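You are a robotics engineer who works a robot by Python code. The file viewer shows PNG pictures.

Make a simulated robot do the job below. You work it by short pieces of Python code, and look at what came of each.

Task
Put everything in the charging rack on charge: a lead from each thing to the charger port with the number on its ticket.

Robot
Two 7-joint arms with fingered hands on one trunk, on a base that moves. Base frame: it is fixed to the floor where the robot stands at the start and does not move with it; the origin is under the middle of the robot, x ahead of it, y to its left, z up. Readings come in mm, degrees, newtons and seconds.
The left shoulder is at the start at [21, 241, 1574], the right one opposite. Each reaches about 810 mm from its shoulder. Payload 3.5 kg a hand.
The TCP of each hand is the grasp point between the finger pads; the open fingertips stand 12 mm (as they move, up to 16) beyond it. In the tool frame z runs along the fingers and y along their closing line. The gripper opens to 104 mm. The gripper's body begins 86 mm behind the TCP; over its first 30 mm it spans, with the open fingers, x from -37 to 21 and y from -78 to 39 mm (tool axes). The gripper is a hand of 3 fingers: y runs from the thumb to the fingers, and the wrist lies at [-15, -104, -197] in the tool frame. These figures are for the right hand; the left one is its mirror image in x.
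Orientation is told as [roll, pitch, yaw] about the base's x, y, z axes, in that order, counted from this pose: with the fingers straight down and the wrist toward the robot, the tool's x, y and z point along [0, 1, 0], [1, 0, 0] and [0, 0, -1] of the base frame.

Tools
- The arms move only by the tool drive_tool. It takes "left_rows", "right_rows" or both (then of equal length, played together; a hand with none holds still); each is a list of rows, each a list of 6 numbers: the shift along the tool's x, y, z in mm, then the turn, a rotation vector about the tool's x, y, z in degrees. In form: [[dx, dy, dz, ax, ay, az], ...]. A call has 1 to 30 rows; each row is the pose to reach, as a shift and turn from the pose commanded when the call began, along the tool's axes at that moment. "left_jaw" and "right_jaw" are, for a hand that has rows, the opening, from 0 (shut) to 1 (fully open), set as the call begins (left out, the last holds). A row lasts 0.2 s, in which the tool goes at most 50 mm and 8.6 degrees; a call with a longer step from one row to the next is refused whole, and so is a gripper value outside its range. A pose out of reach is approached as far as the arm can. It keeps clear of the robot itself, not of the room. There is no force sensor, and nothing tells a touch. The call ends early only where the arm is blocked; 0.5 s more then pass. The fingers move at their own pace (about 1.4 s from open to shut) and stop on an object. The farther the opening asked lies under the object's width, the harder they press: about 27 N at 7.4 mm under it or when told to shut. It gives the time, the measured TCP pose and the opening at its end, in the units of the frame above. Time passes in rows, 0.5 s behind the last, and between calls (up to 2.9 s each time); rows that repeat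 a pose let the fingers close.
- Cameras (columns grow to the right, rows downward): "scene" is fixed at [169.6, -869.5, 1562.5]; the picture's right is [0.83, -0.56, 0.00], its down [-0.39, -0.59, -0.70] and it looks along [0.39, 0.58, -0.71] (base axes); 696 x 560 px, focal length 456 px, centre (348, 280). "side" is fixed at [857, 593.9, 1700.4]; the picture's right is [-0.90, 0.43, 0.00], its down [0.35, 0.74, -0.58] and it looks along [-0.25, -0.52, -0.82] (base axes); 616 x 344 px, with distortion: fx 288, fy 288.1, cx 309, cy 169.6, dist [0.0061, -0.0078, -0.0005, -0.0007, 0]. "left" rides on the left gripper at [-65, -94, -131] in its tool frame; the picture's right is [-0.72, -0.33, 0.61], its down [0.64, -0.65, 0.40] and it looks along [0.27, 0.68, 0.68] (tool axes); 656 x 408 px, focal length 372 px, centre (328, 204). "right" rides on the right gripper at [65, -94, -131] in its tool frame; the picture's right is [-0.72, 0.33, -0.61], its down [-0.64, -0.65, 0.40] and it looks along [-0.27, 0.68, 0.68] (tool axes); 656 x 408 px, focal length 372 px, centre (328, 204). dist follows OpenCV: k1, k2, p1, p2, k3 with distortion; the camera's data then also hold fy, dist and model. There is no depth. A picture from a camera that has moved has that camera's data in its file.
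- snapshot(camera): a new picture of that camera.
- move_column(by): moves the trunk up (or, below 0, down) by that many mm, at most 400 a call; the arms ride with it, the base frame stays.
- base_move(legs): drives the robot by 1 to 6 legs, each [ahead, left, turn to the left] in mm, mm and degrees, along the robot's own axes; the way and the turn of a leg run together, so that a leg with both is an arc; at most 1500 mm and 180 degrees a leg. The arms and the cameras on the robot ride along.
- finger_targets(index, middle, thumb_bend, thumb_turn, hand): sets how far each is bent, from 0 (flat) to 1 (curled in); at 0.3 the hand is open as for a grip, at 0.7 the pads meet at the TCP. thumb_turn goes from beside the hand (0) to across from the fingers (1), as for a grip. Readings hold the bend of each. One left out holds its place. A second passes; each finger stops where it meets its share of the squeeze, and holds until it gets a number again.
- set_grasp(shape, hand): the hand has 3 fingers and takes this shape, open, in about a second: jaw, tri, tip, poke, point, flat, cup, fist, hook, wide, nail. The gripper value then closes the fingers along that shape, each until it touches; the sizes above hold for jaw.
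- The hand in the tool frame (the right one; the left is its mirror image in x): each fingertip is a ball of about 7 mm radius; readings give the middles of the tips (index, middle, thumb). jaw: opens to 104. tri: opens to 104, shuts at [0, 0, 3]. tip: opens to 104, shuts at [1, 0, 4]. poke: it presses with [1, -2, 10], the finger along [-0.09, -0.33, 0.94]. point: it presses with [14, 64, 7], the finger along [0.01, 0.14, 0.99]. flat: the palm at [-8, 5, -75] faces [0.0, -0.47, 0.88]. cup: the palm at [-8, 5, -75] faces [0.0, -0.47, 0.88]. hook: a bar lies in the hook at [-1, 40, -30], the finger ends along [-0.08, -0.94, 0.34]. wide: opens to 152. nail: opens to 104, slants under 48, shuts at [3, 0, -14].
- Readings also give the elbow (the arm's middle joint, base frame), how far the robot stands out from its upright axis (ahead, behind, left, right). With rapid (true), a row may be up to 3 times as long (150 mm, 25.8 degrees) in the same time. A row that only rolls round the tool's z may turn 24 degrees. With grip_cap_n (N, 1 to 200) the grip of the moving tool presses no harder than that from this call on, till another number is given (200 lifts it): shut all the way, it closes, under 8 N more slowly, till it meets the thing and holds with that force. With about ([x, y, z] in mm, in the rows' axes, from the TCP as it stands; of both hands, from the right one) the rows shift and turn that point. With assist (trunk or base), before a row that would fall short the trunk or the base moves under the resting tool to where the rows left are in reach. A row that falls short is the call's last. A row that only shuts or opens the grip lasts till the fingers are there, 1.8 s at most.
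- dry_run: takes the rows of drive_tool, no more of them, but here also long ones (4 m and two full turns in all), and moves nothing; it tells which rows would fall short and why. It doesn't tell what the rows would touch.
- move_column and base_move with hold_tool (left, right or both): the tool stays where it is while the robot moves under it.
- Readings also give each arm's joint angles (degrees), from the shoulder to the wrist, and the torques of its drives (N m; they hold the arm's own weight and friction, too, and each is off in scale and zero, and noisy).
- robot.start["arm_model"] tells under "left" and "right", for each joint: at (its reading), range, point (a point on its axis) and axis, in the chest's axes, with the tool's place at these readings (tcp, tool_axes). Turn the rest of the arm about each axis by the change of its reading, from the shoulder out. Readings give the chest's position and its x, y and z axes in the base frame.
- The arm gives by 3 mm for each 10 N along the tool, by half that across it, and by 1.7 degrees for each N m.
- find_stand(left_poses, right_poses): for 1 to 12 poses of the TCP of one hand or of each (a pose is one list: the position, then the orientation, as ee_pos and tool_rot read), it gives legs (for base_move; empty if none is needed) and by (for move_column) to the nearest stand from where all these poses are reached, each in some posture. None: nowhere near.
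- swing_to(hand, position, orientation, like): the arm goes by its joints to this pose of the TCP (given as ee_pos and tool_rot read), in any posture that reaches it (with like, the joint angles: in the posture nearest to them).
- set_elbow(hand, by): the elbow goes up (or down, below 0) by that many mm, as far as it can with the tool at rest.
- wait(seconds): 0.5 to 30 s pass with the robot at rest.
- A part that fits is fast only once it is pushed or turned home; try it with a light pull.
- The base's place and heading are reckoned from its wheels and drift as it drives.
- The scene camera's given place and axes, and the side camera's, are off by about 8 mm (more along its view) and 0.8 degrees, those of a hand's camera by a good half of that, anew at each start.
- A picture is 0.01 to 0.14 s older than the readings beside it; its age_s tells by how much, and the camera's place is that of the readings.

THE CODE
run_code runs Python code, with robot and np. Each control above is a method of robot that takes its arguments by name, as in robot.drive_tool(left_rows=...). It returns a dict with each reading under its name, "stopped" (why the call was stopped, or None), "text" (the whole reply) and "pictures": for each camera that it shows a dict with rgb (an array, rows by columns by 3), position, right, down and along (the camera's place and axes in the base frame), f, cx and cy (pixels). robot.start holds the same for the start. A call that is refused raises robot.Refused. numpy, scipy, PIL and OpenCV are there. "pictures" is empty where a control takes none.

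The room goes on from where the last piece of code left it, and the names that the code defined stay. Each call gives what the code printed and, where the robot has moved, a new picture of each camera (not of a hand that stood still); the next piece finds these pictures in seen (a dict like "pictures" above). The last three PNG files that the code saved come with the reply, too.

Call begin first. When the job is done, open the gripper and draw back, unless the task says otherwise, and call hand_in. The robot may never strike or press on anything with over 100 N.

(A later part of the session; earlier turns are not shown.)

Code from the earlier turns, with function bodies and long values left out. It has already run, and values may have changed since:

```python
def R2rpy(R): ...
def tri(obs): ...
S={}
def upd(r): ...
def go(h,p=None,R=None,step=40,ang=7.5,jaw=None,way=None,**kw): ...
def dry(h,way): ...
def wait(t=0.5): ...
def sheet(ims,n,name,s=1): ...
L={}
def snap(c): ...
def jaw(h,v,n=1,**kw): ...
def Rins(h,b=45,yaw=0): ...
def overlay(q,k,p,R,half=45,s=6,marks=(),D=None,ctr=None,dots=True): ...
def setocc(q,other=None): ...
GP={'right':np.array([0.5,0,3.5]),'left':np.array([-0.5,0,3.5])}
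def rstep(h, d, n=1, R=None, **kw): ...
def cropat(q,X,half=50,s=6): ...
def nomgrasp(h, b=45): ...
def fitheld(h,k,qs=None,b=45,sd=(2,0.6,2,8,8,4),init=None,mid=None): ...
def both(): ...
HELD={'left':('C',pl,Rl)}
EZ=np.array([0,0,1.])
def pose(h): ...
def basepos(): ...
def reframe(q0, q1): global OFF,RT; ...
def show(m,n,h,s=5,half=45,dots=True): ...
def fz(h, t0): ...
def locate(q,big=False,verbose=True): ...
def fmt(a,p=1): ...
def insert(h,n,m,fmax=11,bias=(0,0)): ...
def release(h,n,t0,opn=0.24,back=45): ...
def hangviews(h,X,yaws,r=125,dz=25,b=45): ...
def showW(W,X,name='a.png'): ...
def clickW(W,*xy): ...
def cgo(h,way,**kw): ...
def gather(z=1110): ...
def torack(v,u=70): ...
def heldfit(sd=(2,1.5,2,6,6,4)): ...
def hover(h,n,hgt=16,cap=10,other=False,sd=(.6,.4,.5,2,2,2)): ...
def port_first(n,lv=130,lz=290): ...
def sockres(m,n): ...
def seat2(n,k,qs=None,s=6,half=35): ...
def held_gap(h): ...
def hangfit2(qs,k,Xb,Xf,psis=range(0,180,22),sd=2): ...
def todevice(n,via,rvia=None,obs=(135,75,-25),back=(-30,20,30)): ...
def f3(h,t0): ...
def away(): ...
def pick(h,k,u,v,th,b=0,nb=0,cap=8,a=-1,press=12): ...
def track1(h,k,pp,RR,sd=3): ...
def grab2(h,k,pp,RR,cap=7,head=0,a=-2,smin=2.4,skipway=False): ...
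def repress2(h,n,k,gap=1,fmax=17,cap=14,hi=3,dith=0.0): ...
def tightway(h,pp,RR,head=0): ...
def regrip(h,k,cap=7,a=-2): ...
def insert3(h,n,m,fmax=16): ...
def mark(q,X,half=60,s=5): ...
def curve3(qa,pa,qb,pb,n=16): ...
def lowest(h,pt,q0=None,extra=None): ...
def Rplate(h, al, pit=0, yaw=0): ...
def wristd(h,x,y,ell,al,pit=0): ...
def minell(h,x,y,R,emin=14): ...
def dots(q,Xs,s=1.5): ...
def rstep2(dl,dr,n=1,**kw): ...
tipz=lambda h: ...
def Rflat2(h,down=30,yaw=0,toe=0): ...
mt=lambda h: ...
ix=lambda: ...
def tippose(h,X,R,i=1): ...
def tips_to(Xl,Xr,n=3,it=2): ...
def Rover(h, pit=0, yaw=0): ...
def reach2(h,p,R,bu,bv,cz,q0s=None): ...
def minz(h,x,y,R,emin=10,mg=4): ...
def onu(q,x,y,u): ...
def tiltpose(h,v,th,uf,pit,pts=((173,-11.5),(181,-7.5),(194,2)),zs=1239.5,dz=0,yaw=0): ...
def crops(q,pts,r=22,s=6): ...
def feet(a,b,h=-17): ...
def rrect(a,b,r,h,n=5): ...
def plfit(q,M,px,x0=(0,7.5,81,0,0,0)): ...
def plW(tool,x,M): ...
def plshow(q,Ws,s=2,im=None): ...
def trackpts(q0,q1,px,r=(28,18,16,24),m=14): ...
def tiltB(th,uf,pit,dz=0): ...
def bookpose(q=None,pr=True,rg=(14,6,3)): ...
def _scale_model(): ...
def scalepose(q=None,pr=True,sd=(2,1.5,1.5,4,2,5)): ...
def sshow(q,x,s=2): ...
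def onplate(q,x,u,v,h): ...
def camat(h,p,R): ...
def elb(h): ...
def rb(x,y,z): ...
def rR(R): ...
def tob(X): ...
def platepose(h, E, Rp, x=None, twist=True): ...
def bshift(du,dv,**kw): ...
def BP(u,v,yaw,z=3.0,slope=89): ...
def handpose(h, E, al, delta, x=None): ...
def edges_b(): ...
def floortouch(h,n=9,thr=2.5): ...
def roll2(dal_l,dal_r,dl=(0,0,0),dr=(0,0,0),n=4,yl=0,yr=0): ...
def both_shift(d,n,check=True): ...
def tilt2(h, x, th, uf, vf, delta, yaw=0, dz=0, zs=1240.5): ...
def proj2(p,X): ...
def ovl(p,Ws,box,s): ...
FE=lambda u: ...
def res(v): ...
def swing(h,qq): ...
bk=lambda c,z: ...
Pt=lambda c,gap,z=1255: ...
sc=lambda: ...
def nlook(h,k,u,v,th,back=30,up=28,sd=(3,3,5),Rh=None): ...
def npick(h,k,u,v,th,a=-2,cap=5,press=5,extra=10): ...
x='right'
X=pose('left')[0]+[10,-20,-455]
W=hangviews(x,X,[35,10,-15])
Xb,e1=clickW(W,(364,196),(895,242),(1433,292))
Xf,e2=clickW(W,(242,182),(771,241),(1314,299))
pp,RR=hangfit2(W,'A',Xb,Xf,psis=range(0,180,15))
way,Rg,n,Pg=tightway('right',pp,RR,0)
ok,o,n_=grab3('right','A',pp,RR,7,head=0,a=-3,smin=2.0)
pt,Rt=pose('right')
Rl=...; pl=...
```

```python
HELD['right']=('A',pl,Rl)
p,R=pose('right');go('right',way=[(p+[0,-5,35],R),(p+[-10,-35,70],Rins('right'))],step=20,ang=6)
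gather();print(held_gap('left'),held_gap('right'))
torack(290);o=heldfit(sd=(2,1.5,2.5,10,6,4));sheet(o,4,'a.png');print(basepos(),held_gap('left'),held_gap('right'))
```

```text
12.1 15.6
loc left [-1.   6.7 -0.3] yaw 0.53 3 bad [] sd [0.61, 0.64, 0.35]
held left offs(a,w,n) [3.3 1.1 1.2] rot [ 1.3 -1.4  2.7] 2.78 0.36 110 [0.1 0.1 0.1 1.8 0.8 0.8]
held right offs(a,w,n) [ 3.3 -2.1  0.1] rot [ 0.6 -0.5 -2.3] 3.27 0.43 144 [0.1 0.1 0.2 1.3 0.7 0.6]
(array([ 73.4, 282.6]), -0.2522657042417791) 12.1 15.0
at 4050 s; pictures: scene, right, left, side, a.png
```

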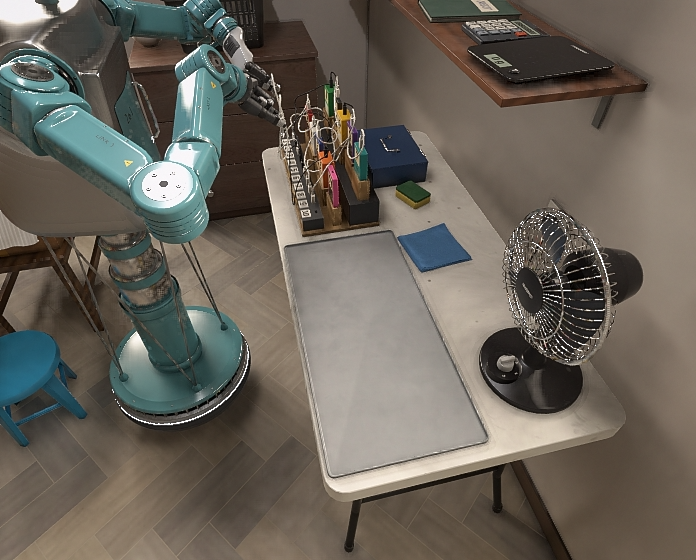

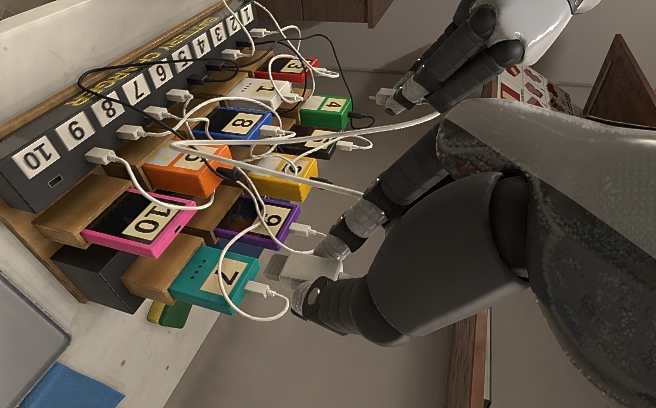

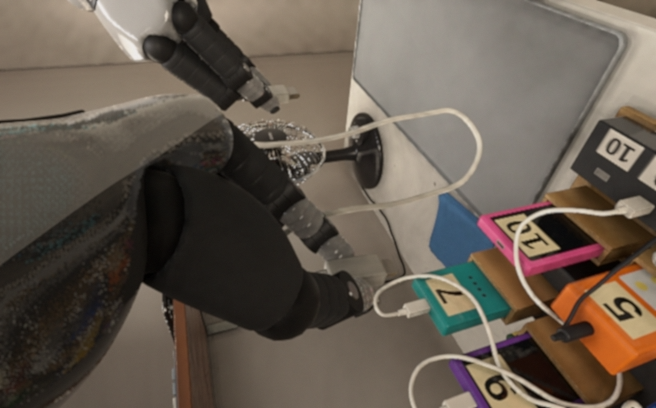

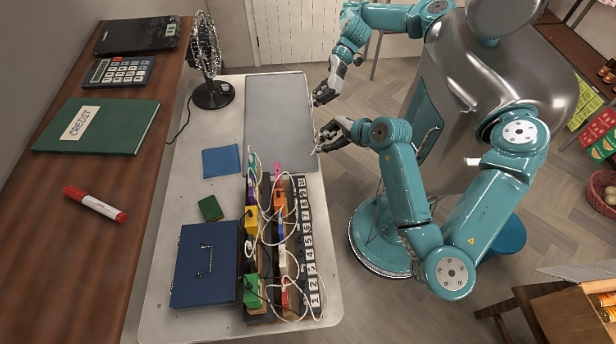

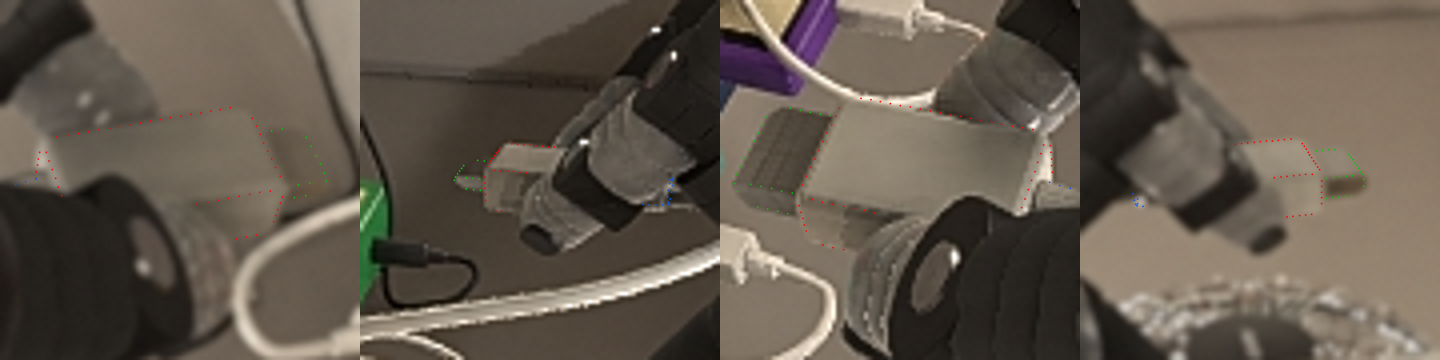

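```python
ql,qr=both();qr_=locate(qr,True);reframe(qr,qr_)
port_first('p10',lv=140,lz=280);m=hover('right','p10',cap=13);sockres(m,'p10');print(held_gap('right'),held_gap('left'),m['qs'][0]['nlm']);show(m,'p10','right',5).save('a.png')
```

```text
loc right [-0.2 -0.2 -1.1] yaw -0.07 14 bad [] sd [0.42, 0.17, 0.34]
tip [ 1.92 -1.07 16.69] rot [-2.8  0.4 -2. ] slip [-0.6  0.1 -0.2  2.   0.1 -2.4] rms 0.35 84
right socket off [0.03, -0.0, 0.0] 0.79
14.2 12.1 5
at 4057 s; pictures: scene, right, left, side, a.png
```

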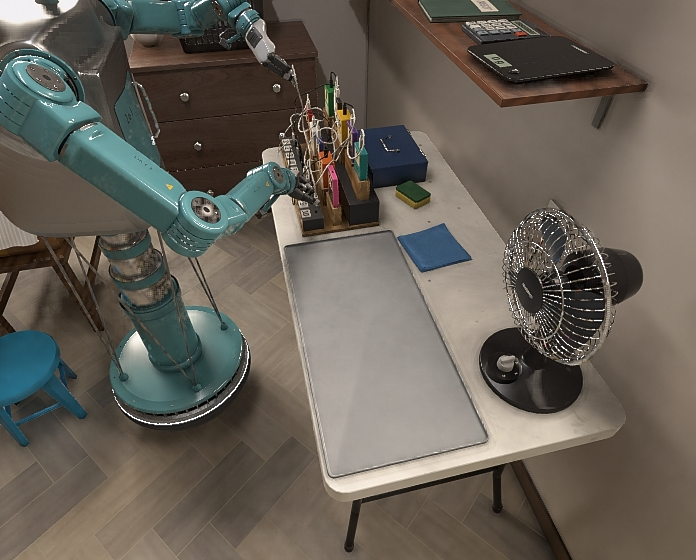

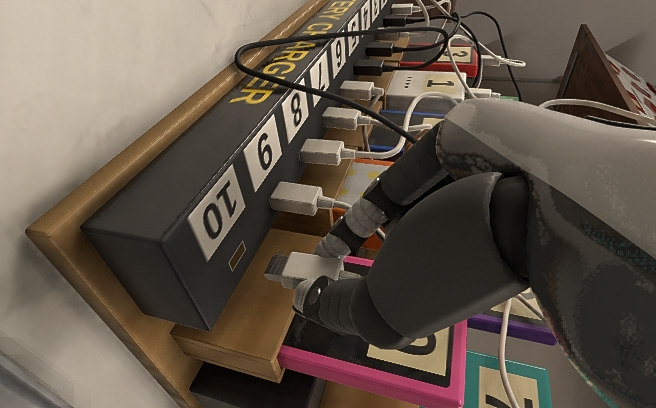

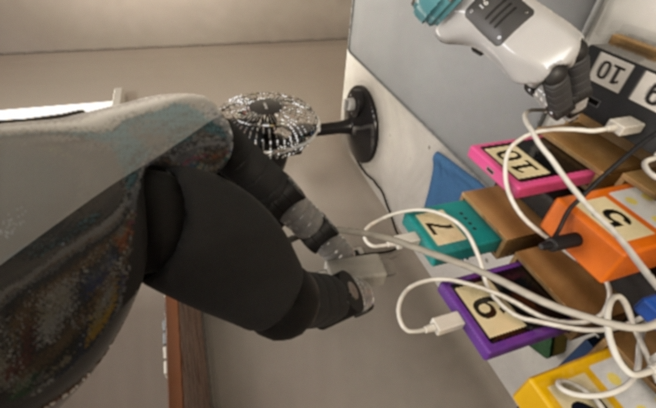

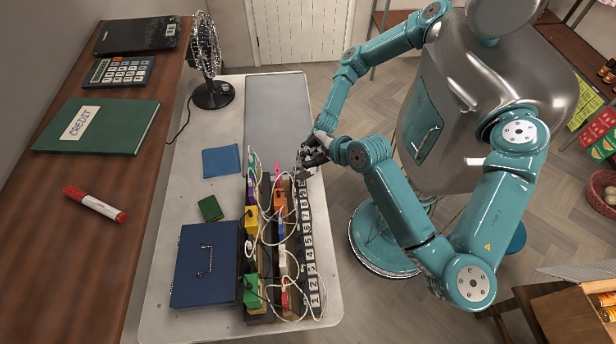

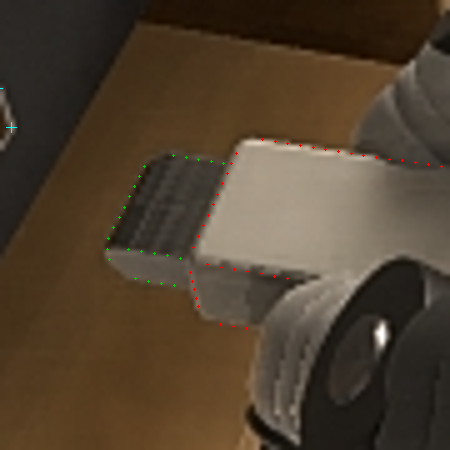

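```python
ok,t0,m,o=insert3('right','p10',m);print(ok,held_gap('right'));sheet(o,len(o),'a.png')
```

```text
aim [-0.8 -1.0 5.1] [-0.9 -0.5 1.9] [1.0 0.0 1.9] [0.6 -0.3 1.9] [-0.3 0.1 2.8] lm 5
[-0.3 -0.1 1.7] f-1 s[-0 -0] | [-0.4 -0.1 0.0] f1 s[0 -0] | [-0.3 0.1 -0.6] f2 s[1 -0] | [-0.2 0.0 -1.0] f3 s[2 0] | [0.5 -0.1 -1.1] f6 s[1 -0] | [0.4 0.0 -3.1] f6 s[2 0] | [0.1 0.1 -3.7] f7 s[2 1]
push [1.0 -0.3 -4.6] [2 1 8] | [-0.3 0.1 -7.3] [2 2 10] | [0.1 0.2 -9.7] [5 3 8] | [0.4 0.1 -10.2] [1 -2 14] | [-0.2 0.4 -11.5] [2 -1 15] | [-0.8 0.6 -14.6] [3 -2 15] | [-0.3 1.2 -17.3] [4 2 15]
True 14.7
at 4066 s; pictures: scene, right, side, a.png
```

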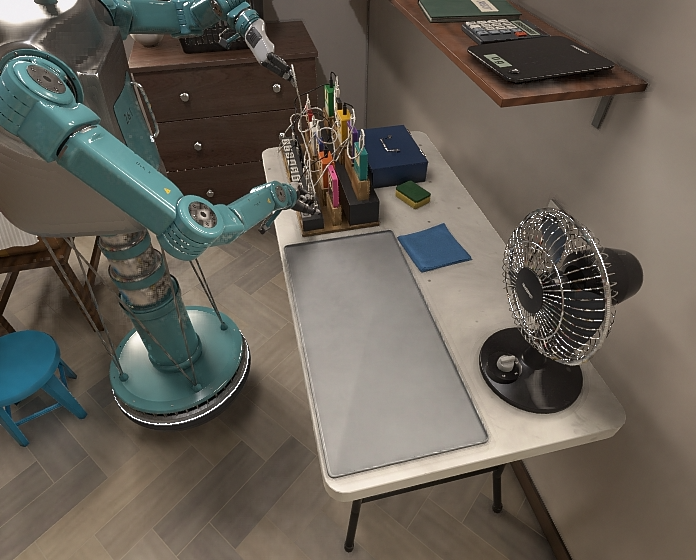

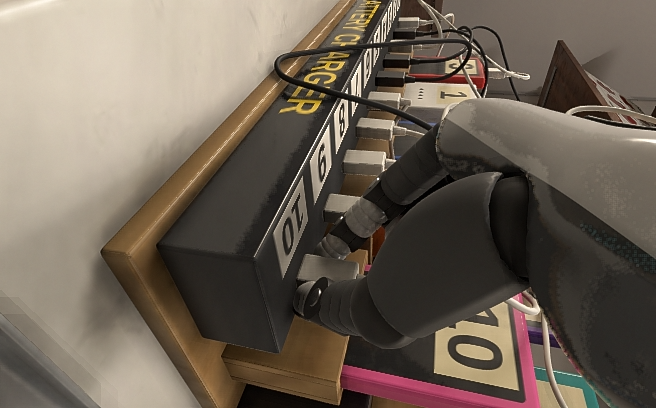

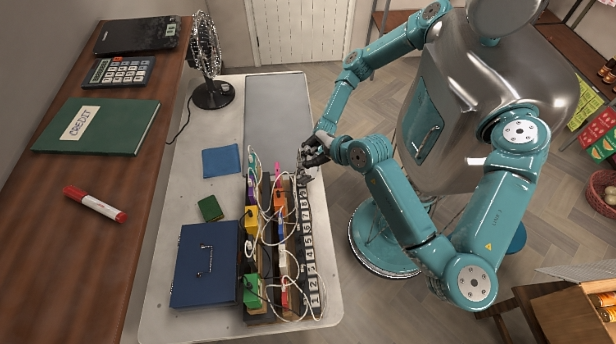

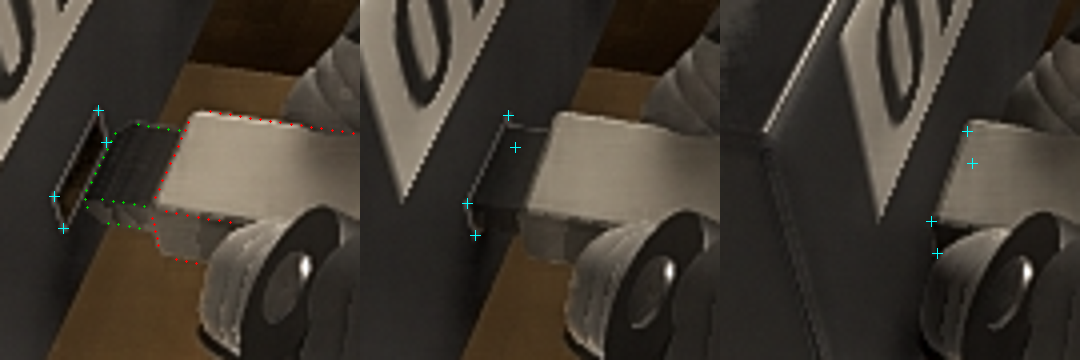

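```python
release('right','p10',t0);HELD['right']=None
qr=locate(setocc(snap('right')),verbose=False);o=seat2('p10','A',[qr]);sheet(o,2,'a.png');print(held_gap('left'),pose('left')[0])
```

```text
seat p10 base [-0.86, -0.57, 0.46] rot [-1.5  2.1 -0.5] 0.23 65 [4]
11.5 [ 568.5  415.5 1110.6]
at 4072 s; pictures: scene, right, side, a.png
```

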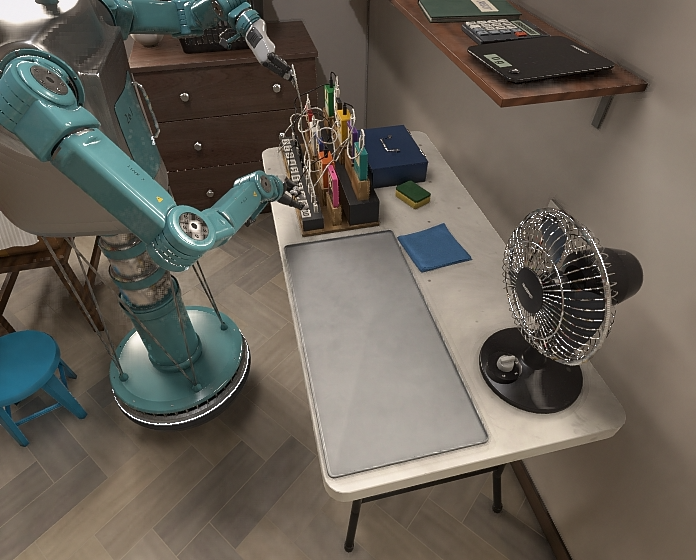

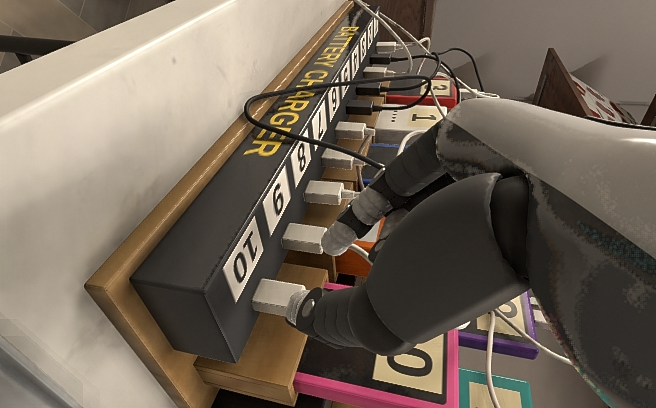

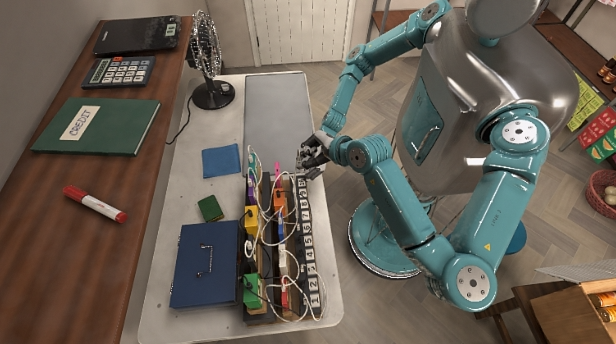

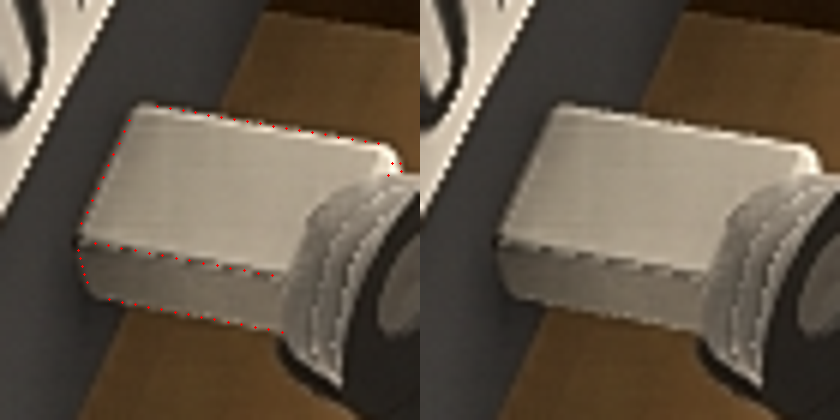

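```python
P,R=todevice('pink',[(560,370,1110),(570,320,1070),(590,305,1015)])
```

```text
[640.  289.4 944.4] [ 43.6  -2.7 -87.8]
(80.6, 'front') (53.6, 'front')
11.8
at 4079 s; pictures: scene, right, left, side, a.png
```

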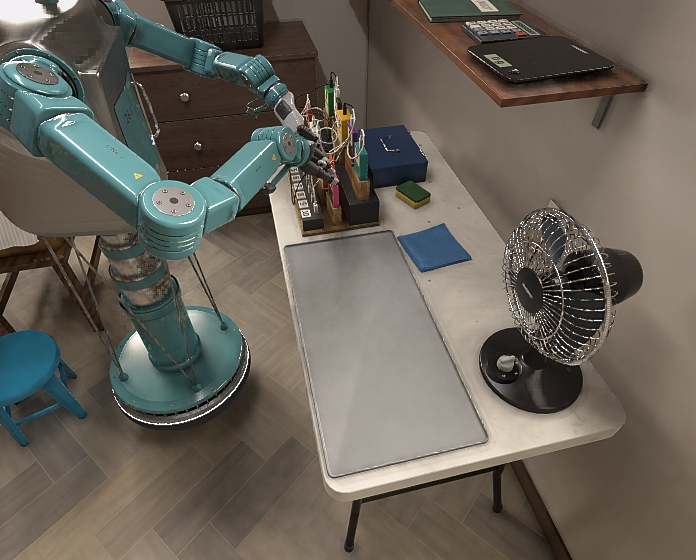

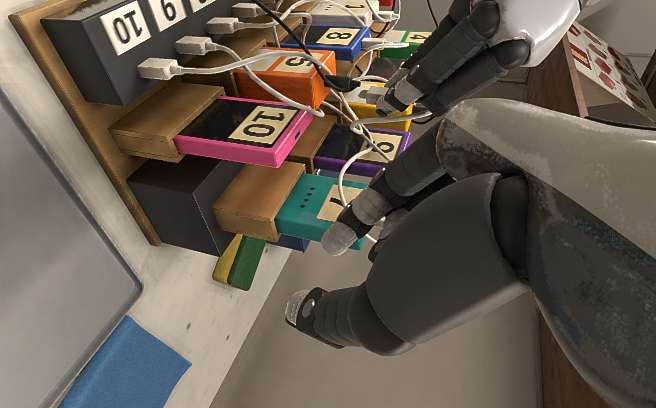

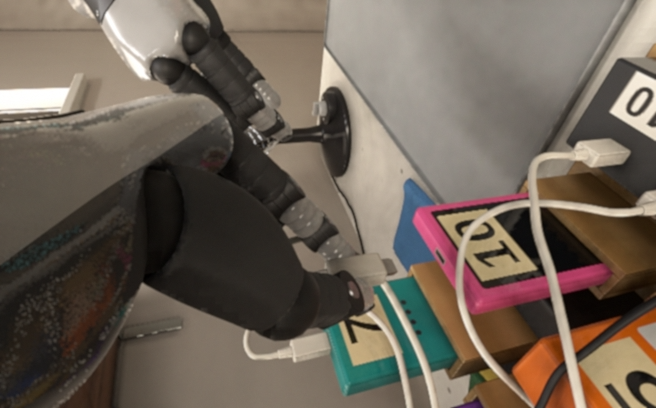

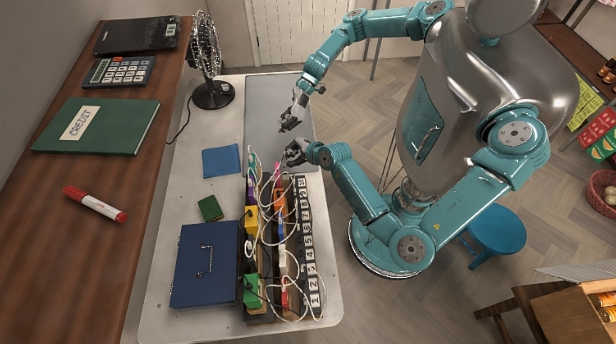

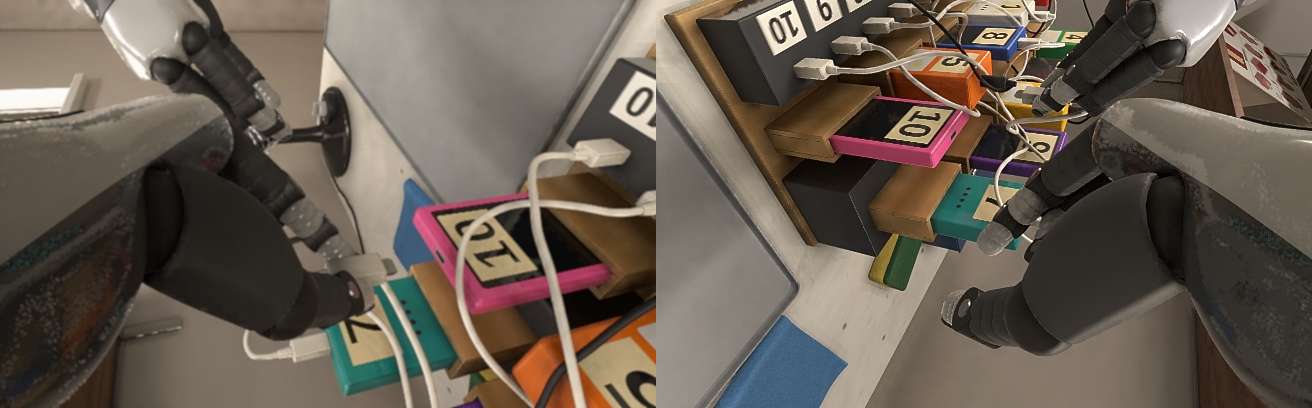

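```python
go('left',P,R,step=10);m=hover('left','pink',other=True,sd=(1,.8,.8,3,3,3));sockres(m,'pink');print(held_gap('left'),[q['nlm'] for q in m['qs']])
k,pl,Rl=HELD['left'];pt,Rt=m['qs'][0]['tool']
sheet([overlay(q,'C',pt+Rt@pl,Rt@Rl,50,5) for q in m['qs']],2,'a.png')
```

```text
tip [ 1.96  0.28 14.49] rot [ 2.  -1.4  0.4] slip [ 0.   0.  -0.5 -0.4 -1.2  2.1] rms 0.37 112
left socket off [0.06, 0.1, 0.0] 0.93
right socket off [-0.01, 0.02, 0.0] 0.9
10.7 [2, 3]
at 4081 s; pictures: scene, left, side, a.png
```

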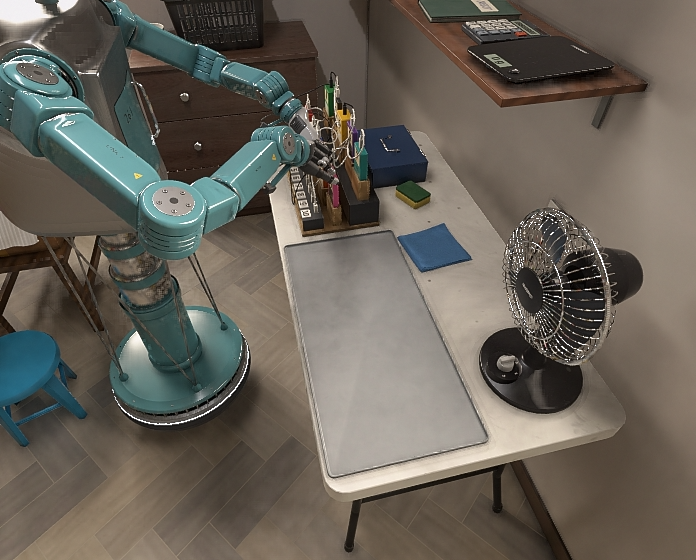

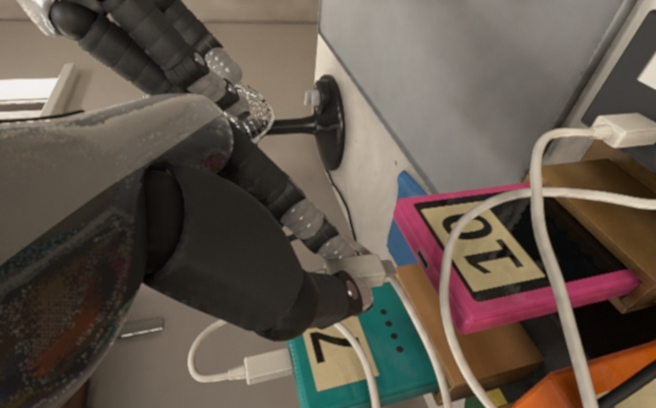

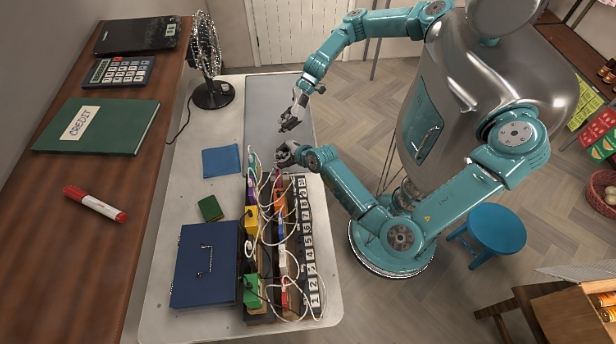

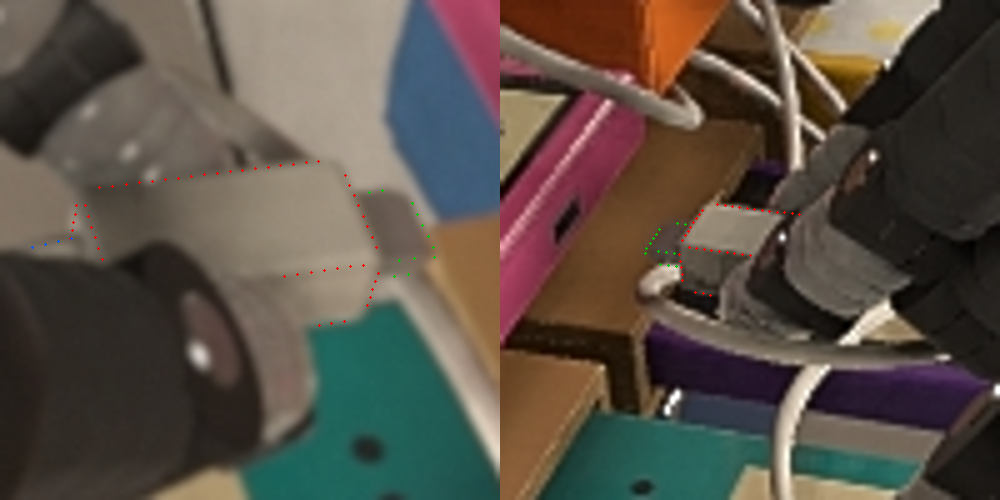

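```python
qa,qb=m['qs']; print(qa['hand'],qb['hand'])
sheet([mark(qa,L['pink']+[0,0,0],90,4),mark(qb,L['pink'],90,4)],2,'a.png')
```

```text
left right
at 4081 s; pictures: a.png
```

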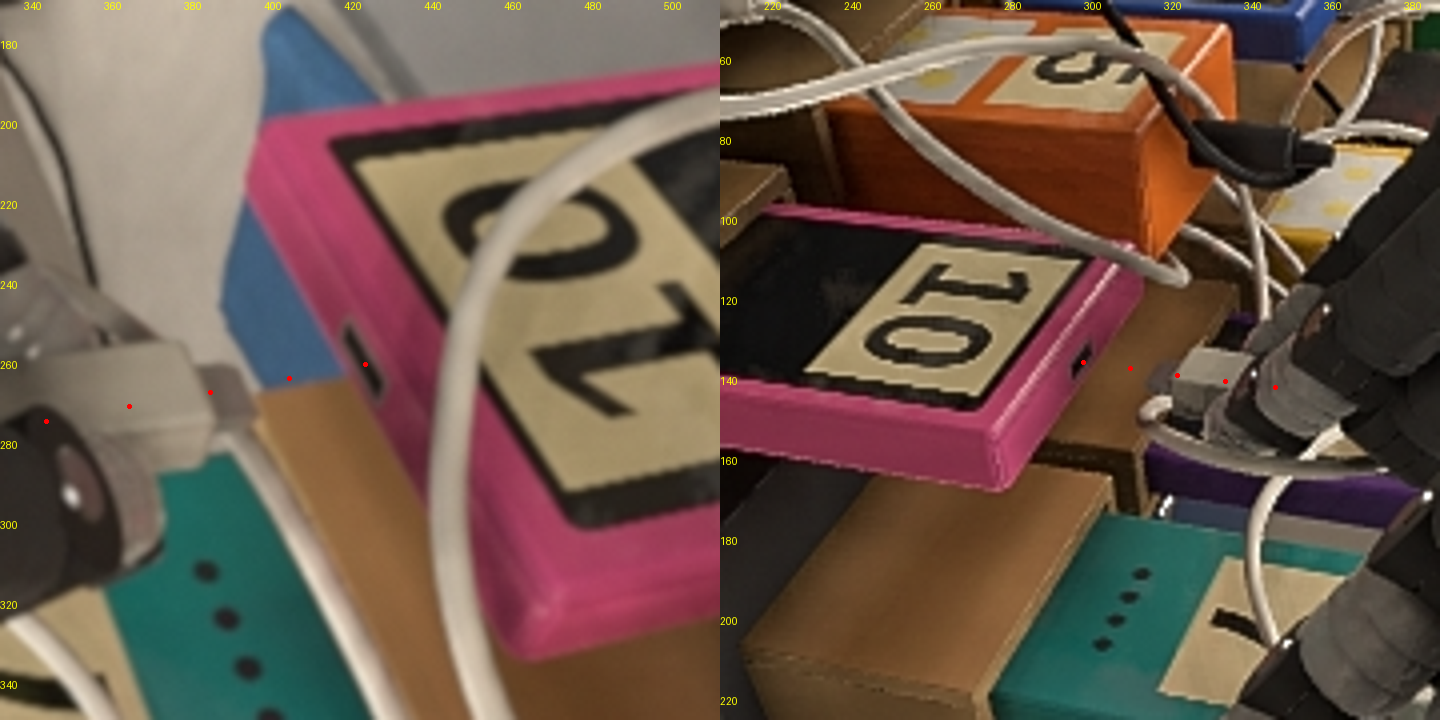

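```python
pa=[(355,252),(372,264),(391,279),(402,296),(417,325),(430,350),(440,385)]
pb=[(372,162),(350,161),(330,157),(317,152),(313,147),(319,145),(332,141),(341,130),(343,118),(341,98),(335,82)]
for X_,e_,i_ in curve3(qa,pa,qb,pb,14): print(fmt(X_-L['pink']),round(e_,1),i_)
print(tri([(qa,391,279),(qb,314,148)])[0]-L['pink'],tri([(qa,391,279),(qb,314,148)])[1])
```

```text
[-4.4 -7.6 32.4] 0.0 85
[-0.2 -5.6 27.5] 0.0 79
[3.3 -3.1 22.4] 0.0 74
[-23.4 18.6 32.2] 0.0 129
[-22.8 22.7 30.5] 0.1 131
[-21.4 26.7 29.1] 0.1 132
[-19.4 30.4 27.8] 0.1 132
[-16.8 33.8 26.6] 0.1 131
[-14.8 37.4 25.3] 0.0 131
[25.9 25.8 4.4] 0.0 69
[33.5 28.7 0.3] 0.0 60
[32.0 34.9 1.5] 0.0 70
[-4.9 51.0 20.9] 0.0 128
[-0.5 53.9 20.2] 0.0 125
[10.7  0.4 13.6] [0.6, 0.6]
at 4081 s; pictures: none, as the robot has not moved
```

```python
ok,t0,m,o=insert('left','pink',m);print(ok,held_gap('left'))
qr=locate(setocc(snap('right')),verbose=False);o.append(cropat(qr,L['pink']+[0,0,8],45,4));sheet(o,3,'a.png')
```

```text
aim [-0.5 -0.8 5.9] [-0.4 0.2 1.5] lm 2
[-1.0 0.3 1.0] f0 s[-0 0] | [-1.6 0.5 0.4] f1 s[-1 0] | [0.0 -0.2 -1.3] f2 s[-1 -0] | [-0.1 -0.3 -1.9] f3 s[-1 1] | [0.9 -0.9 -3.2] f5 s[-2 0] | [0.2 -0.9 -3.3] f6 s[-2 1] | [2.4 -2.2 -5.5] f6 s[-3 1] | [-1.0 1.0 -4.9] f8 s[-4 2] | [-1.5 -1.7 -5.8] f9 s[-6 2] | [-0.2 -1.8 -6.4] f8 s[-5 3] | [-1.2 -0.4 -8.9] f9 s[-6 3] | [-1.8 -0.6 -8.0] f11 s[-7 4] | [-0.9 -0.8 -9.6] f12 s[-8 4] | [-0.7 -0.9 -10.0] f12 s[-9 4]
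True 10.0
at 4089 s; pictures: scene, left, side, a.png
```

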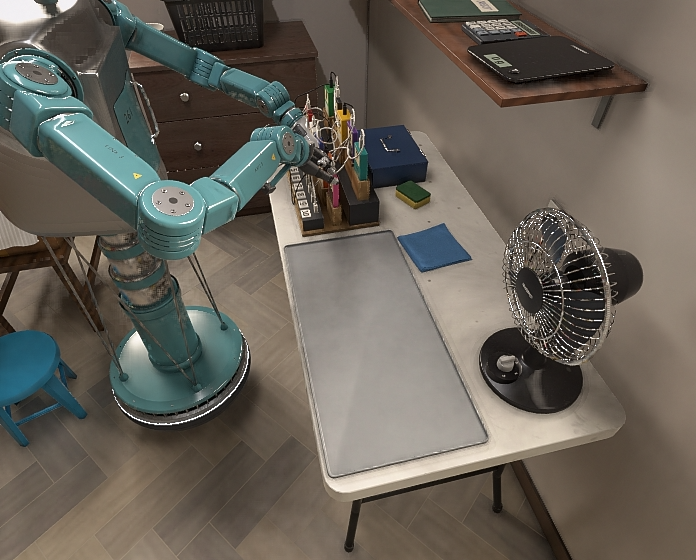

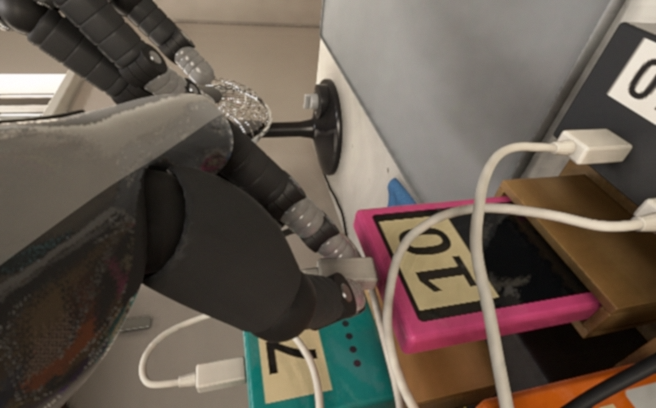

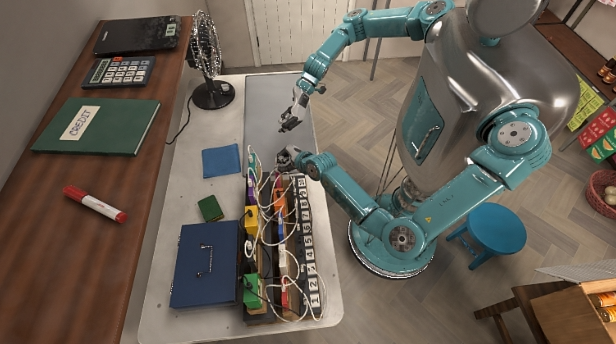

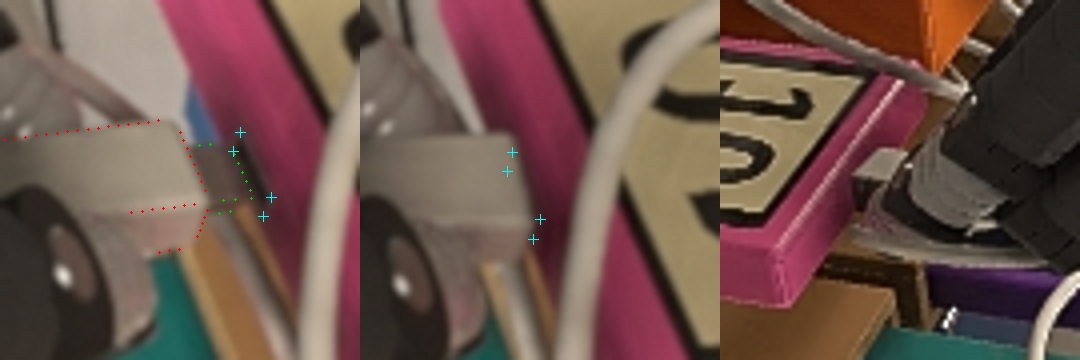

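```python
o=seat2('pink','C');
for i in range(2):
    rstep('left',-EZ*1.5);print(round(fz('left',t0),1),held_gap('left'))
o2=seat2('pink','C');sheet(o+o2,4,'a.png')
```

```text
seat pink base [0.14, 0.29, 0.58] rot [ 9.5  2.9 -0.8] 0.35 73 [0, 2]
12.7 9.7
14.1 9.7
seat pink base [-1.16, 1.45, 2.63] rot [ 5.8  2.1 -1.4] 0.43 52 [0, 1]
at 4090 s; pictures: scene, side, a.png
```

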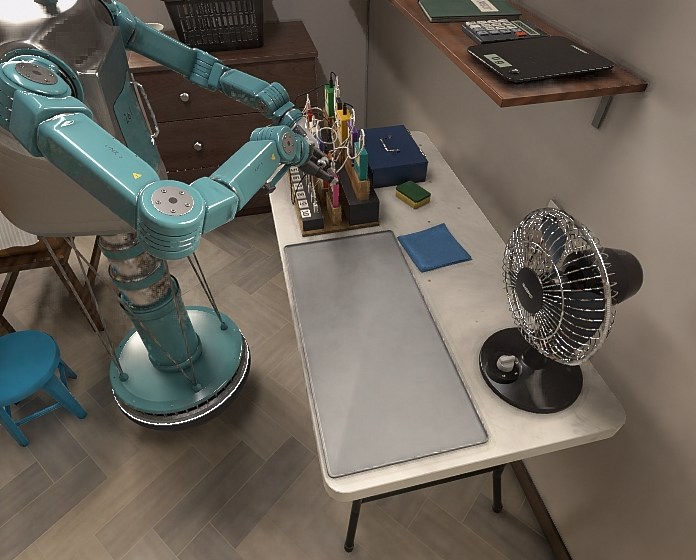

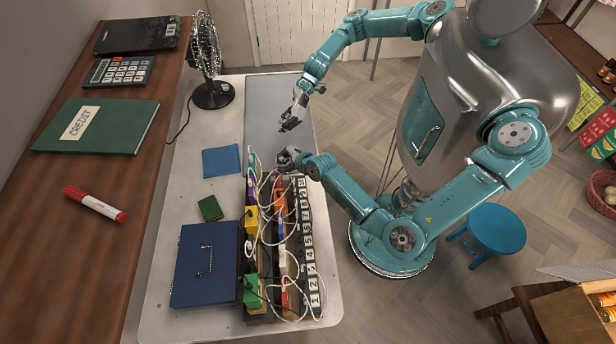

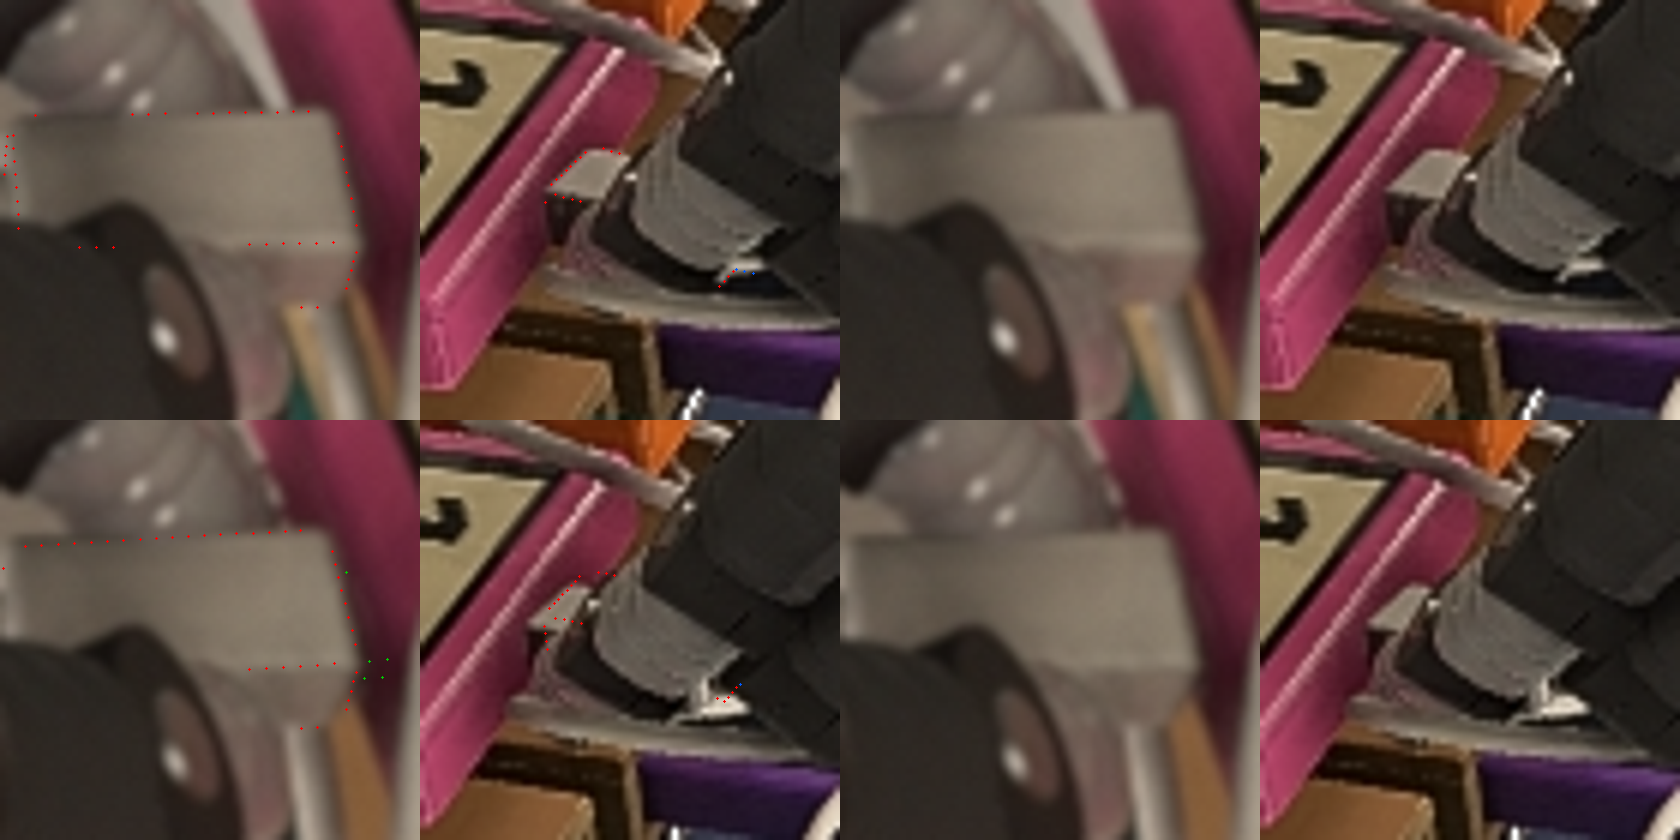

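```python
release('left','pink',t0);HELD['left']=None;rstep('left',[-10,0,22],2);wait(.5)
o=seat2('pink','C');sheet(o,4,'a.png')
```

```text
seat pink base [-0.04, 0.17, 0.64] rot [ 3.6  1.6 -1.4] 0.37 206 [1, 2]
at 4096 s; pictures: scene, left, side, a.png
```

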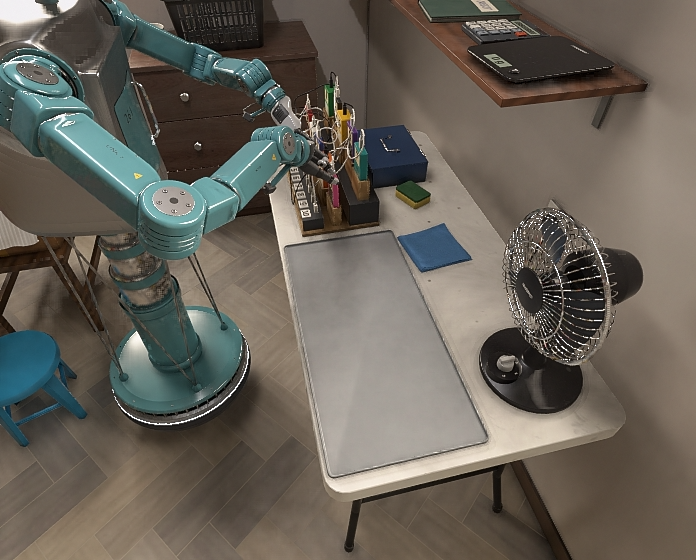

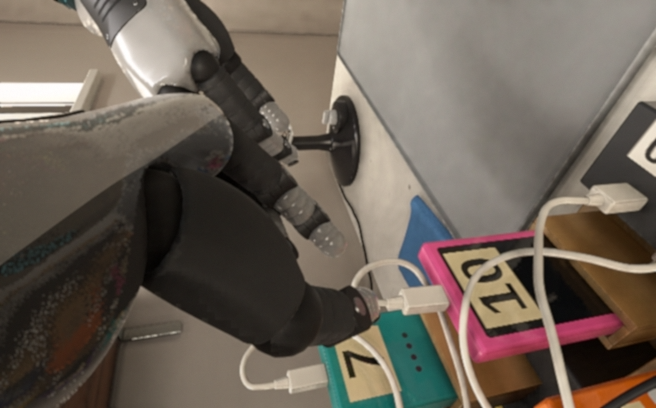

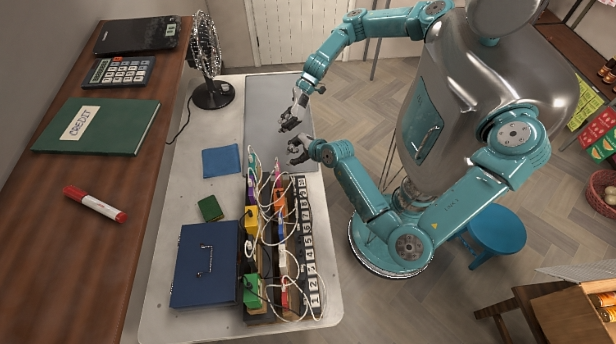

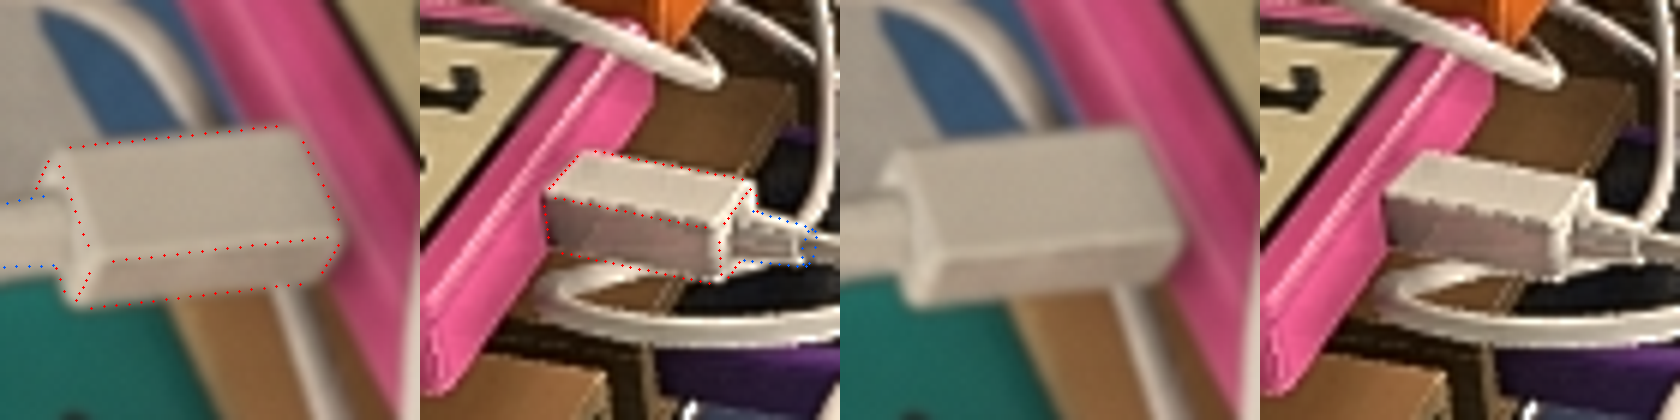

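```python
jaw('left',0.25,grip_cap_n=200);jaw('right',0.25,grip_cap_n=200);away()
V=[]
def shot(h,p,R=None):
    R=Rins(h) if R is None else R
    cgo(h,[(np.array(p,float),R)],step=30);wait(.5);q=locate(setocc(snap(h)),verbose=False);V.append(q);print(h,np.round(p),q['nlm']);return q
cgo('left',[([520,560,1130],Rins('left'))],step=30)
shot('right',[600,110,1010]);shot('right',[530,150,960]);shot('right',[620,200,1090]);shot('right',[500,260,1010]);shot('right',[600,300,1090])
shot('left',[520,560,1080]);shot('left',[590,520,1100])
sheet(V,3,'a.png')
```

```text
go err left 4.5 0.3
go err right 4.3 0.4
right [ 600  110 1010] 2
right [530 150 960] 9
right [ 620  200 1090] 1
right [ 500  260 1010] 14
right [ 600  300 1090] 7
go err left 3.7 0.3
left [ 520  560 1080] 8
left [ 590  520 1100] 5
at 4114 s; pictures: scene, right, left, side, a.png
```

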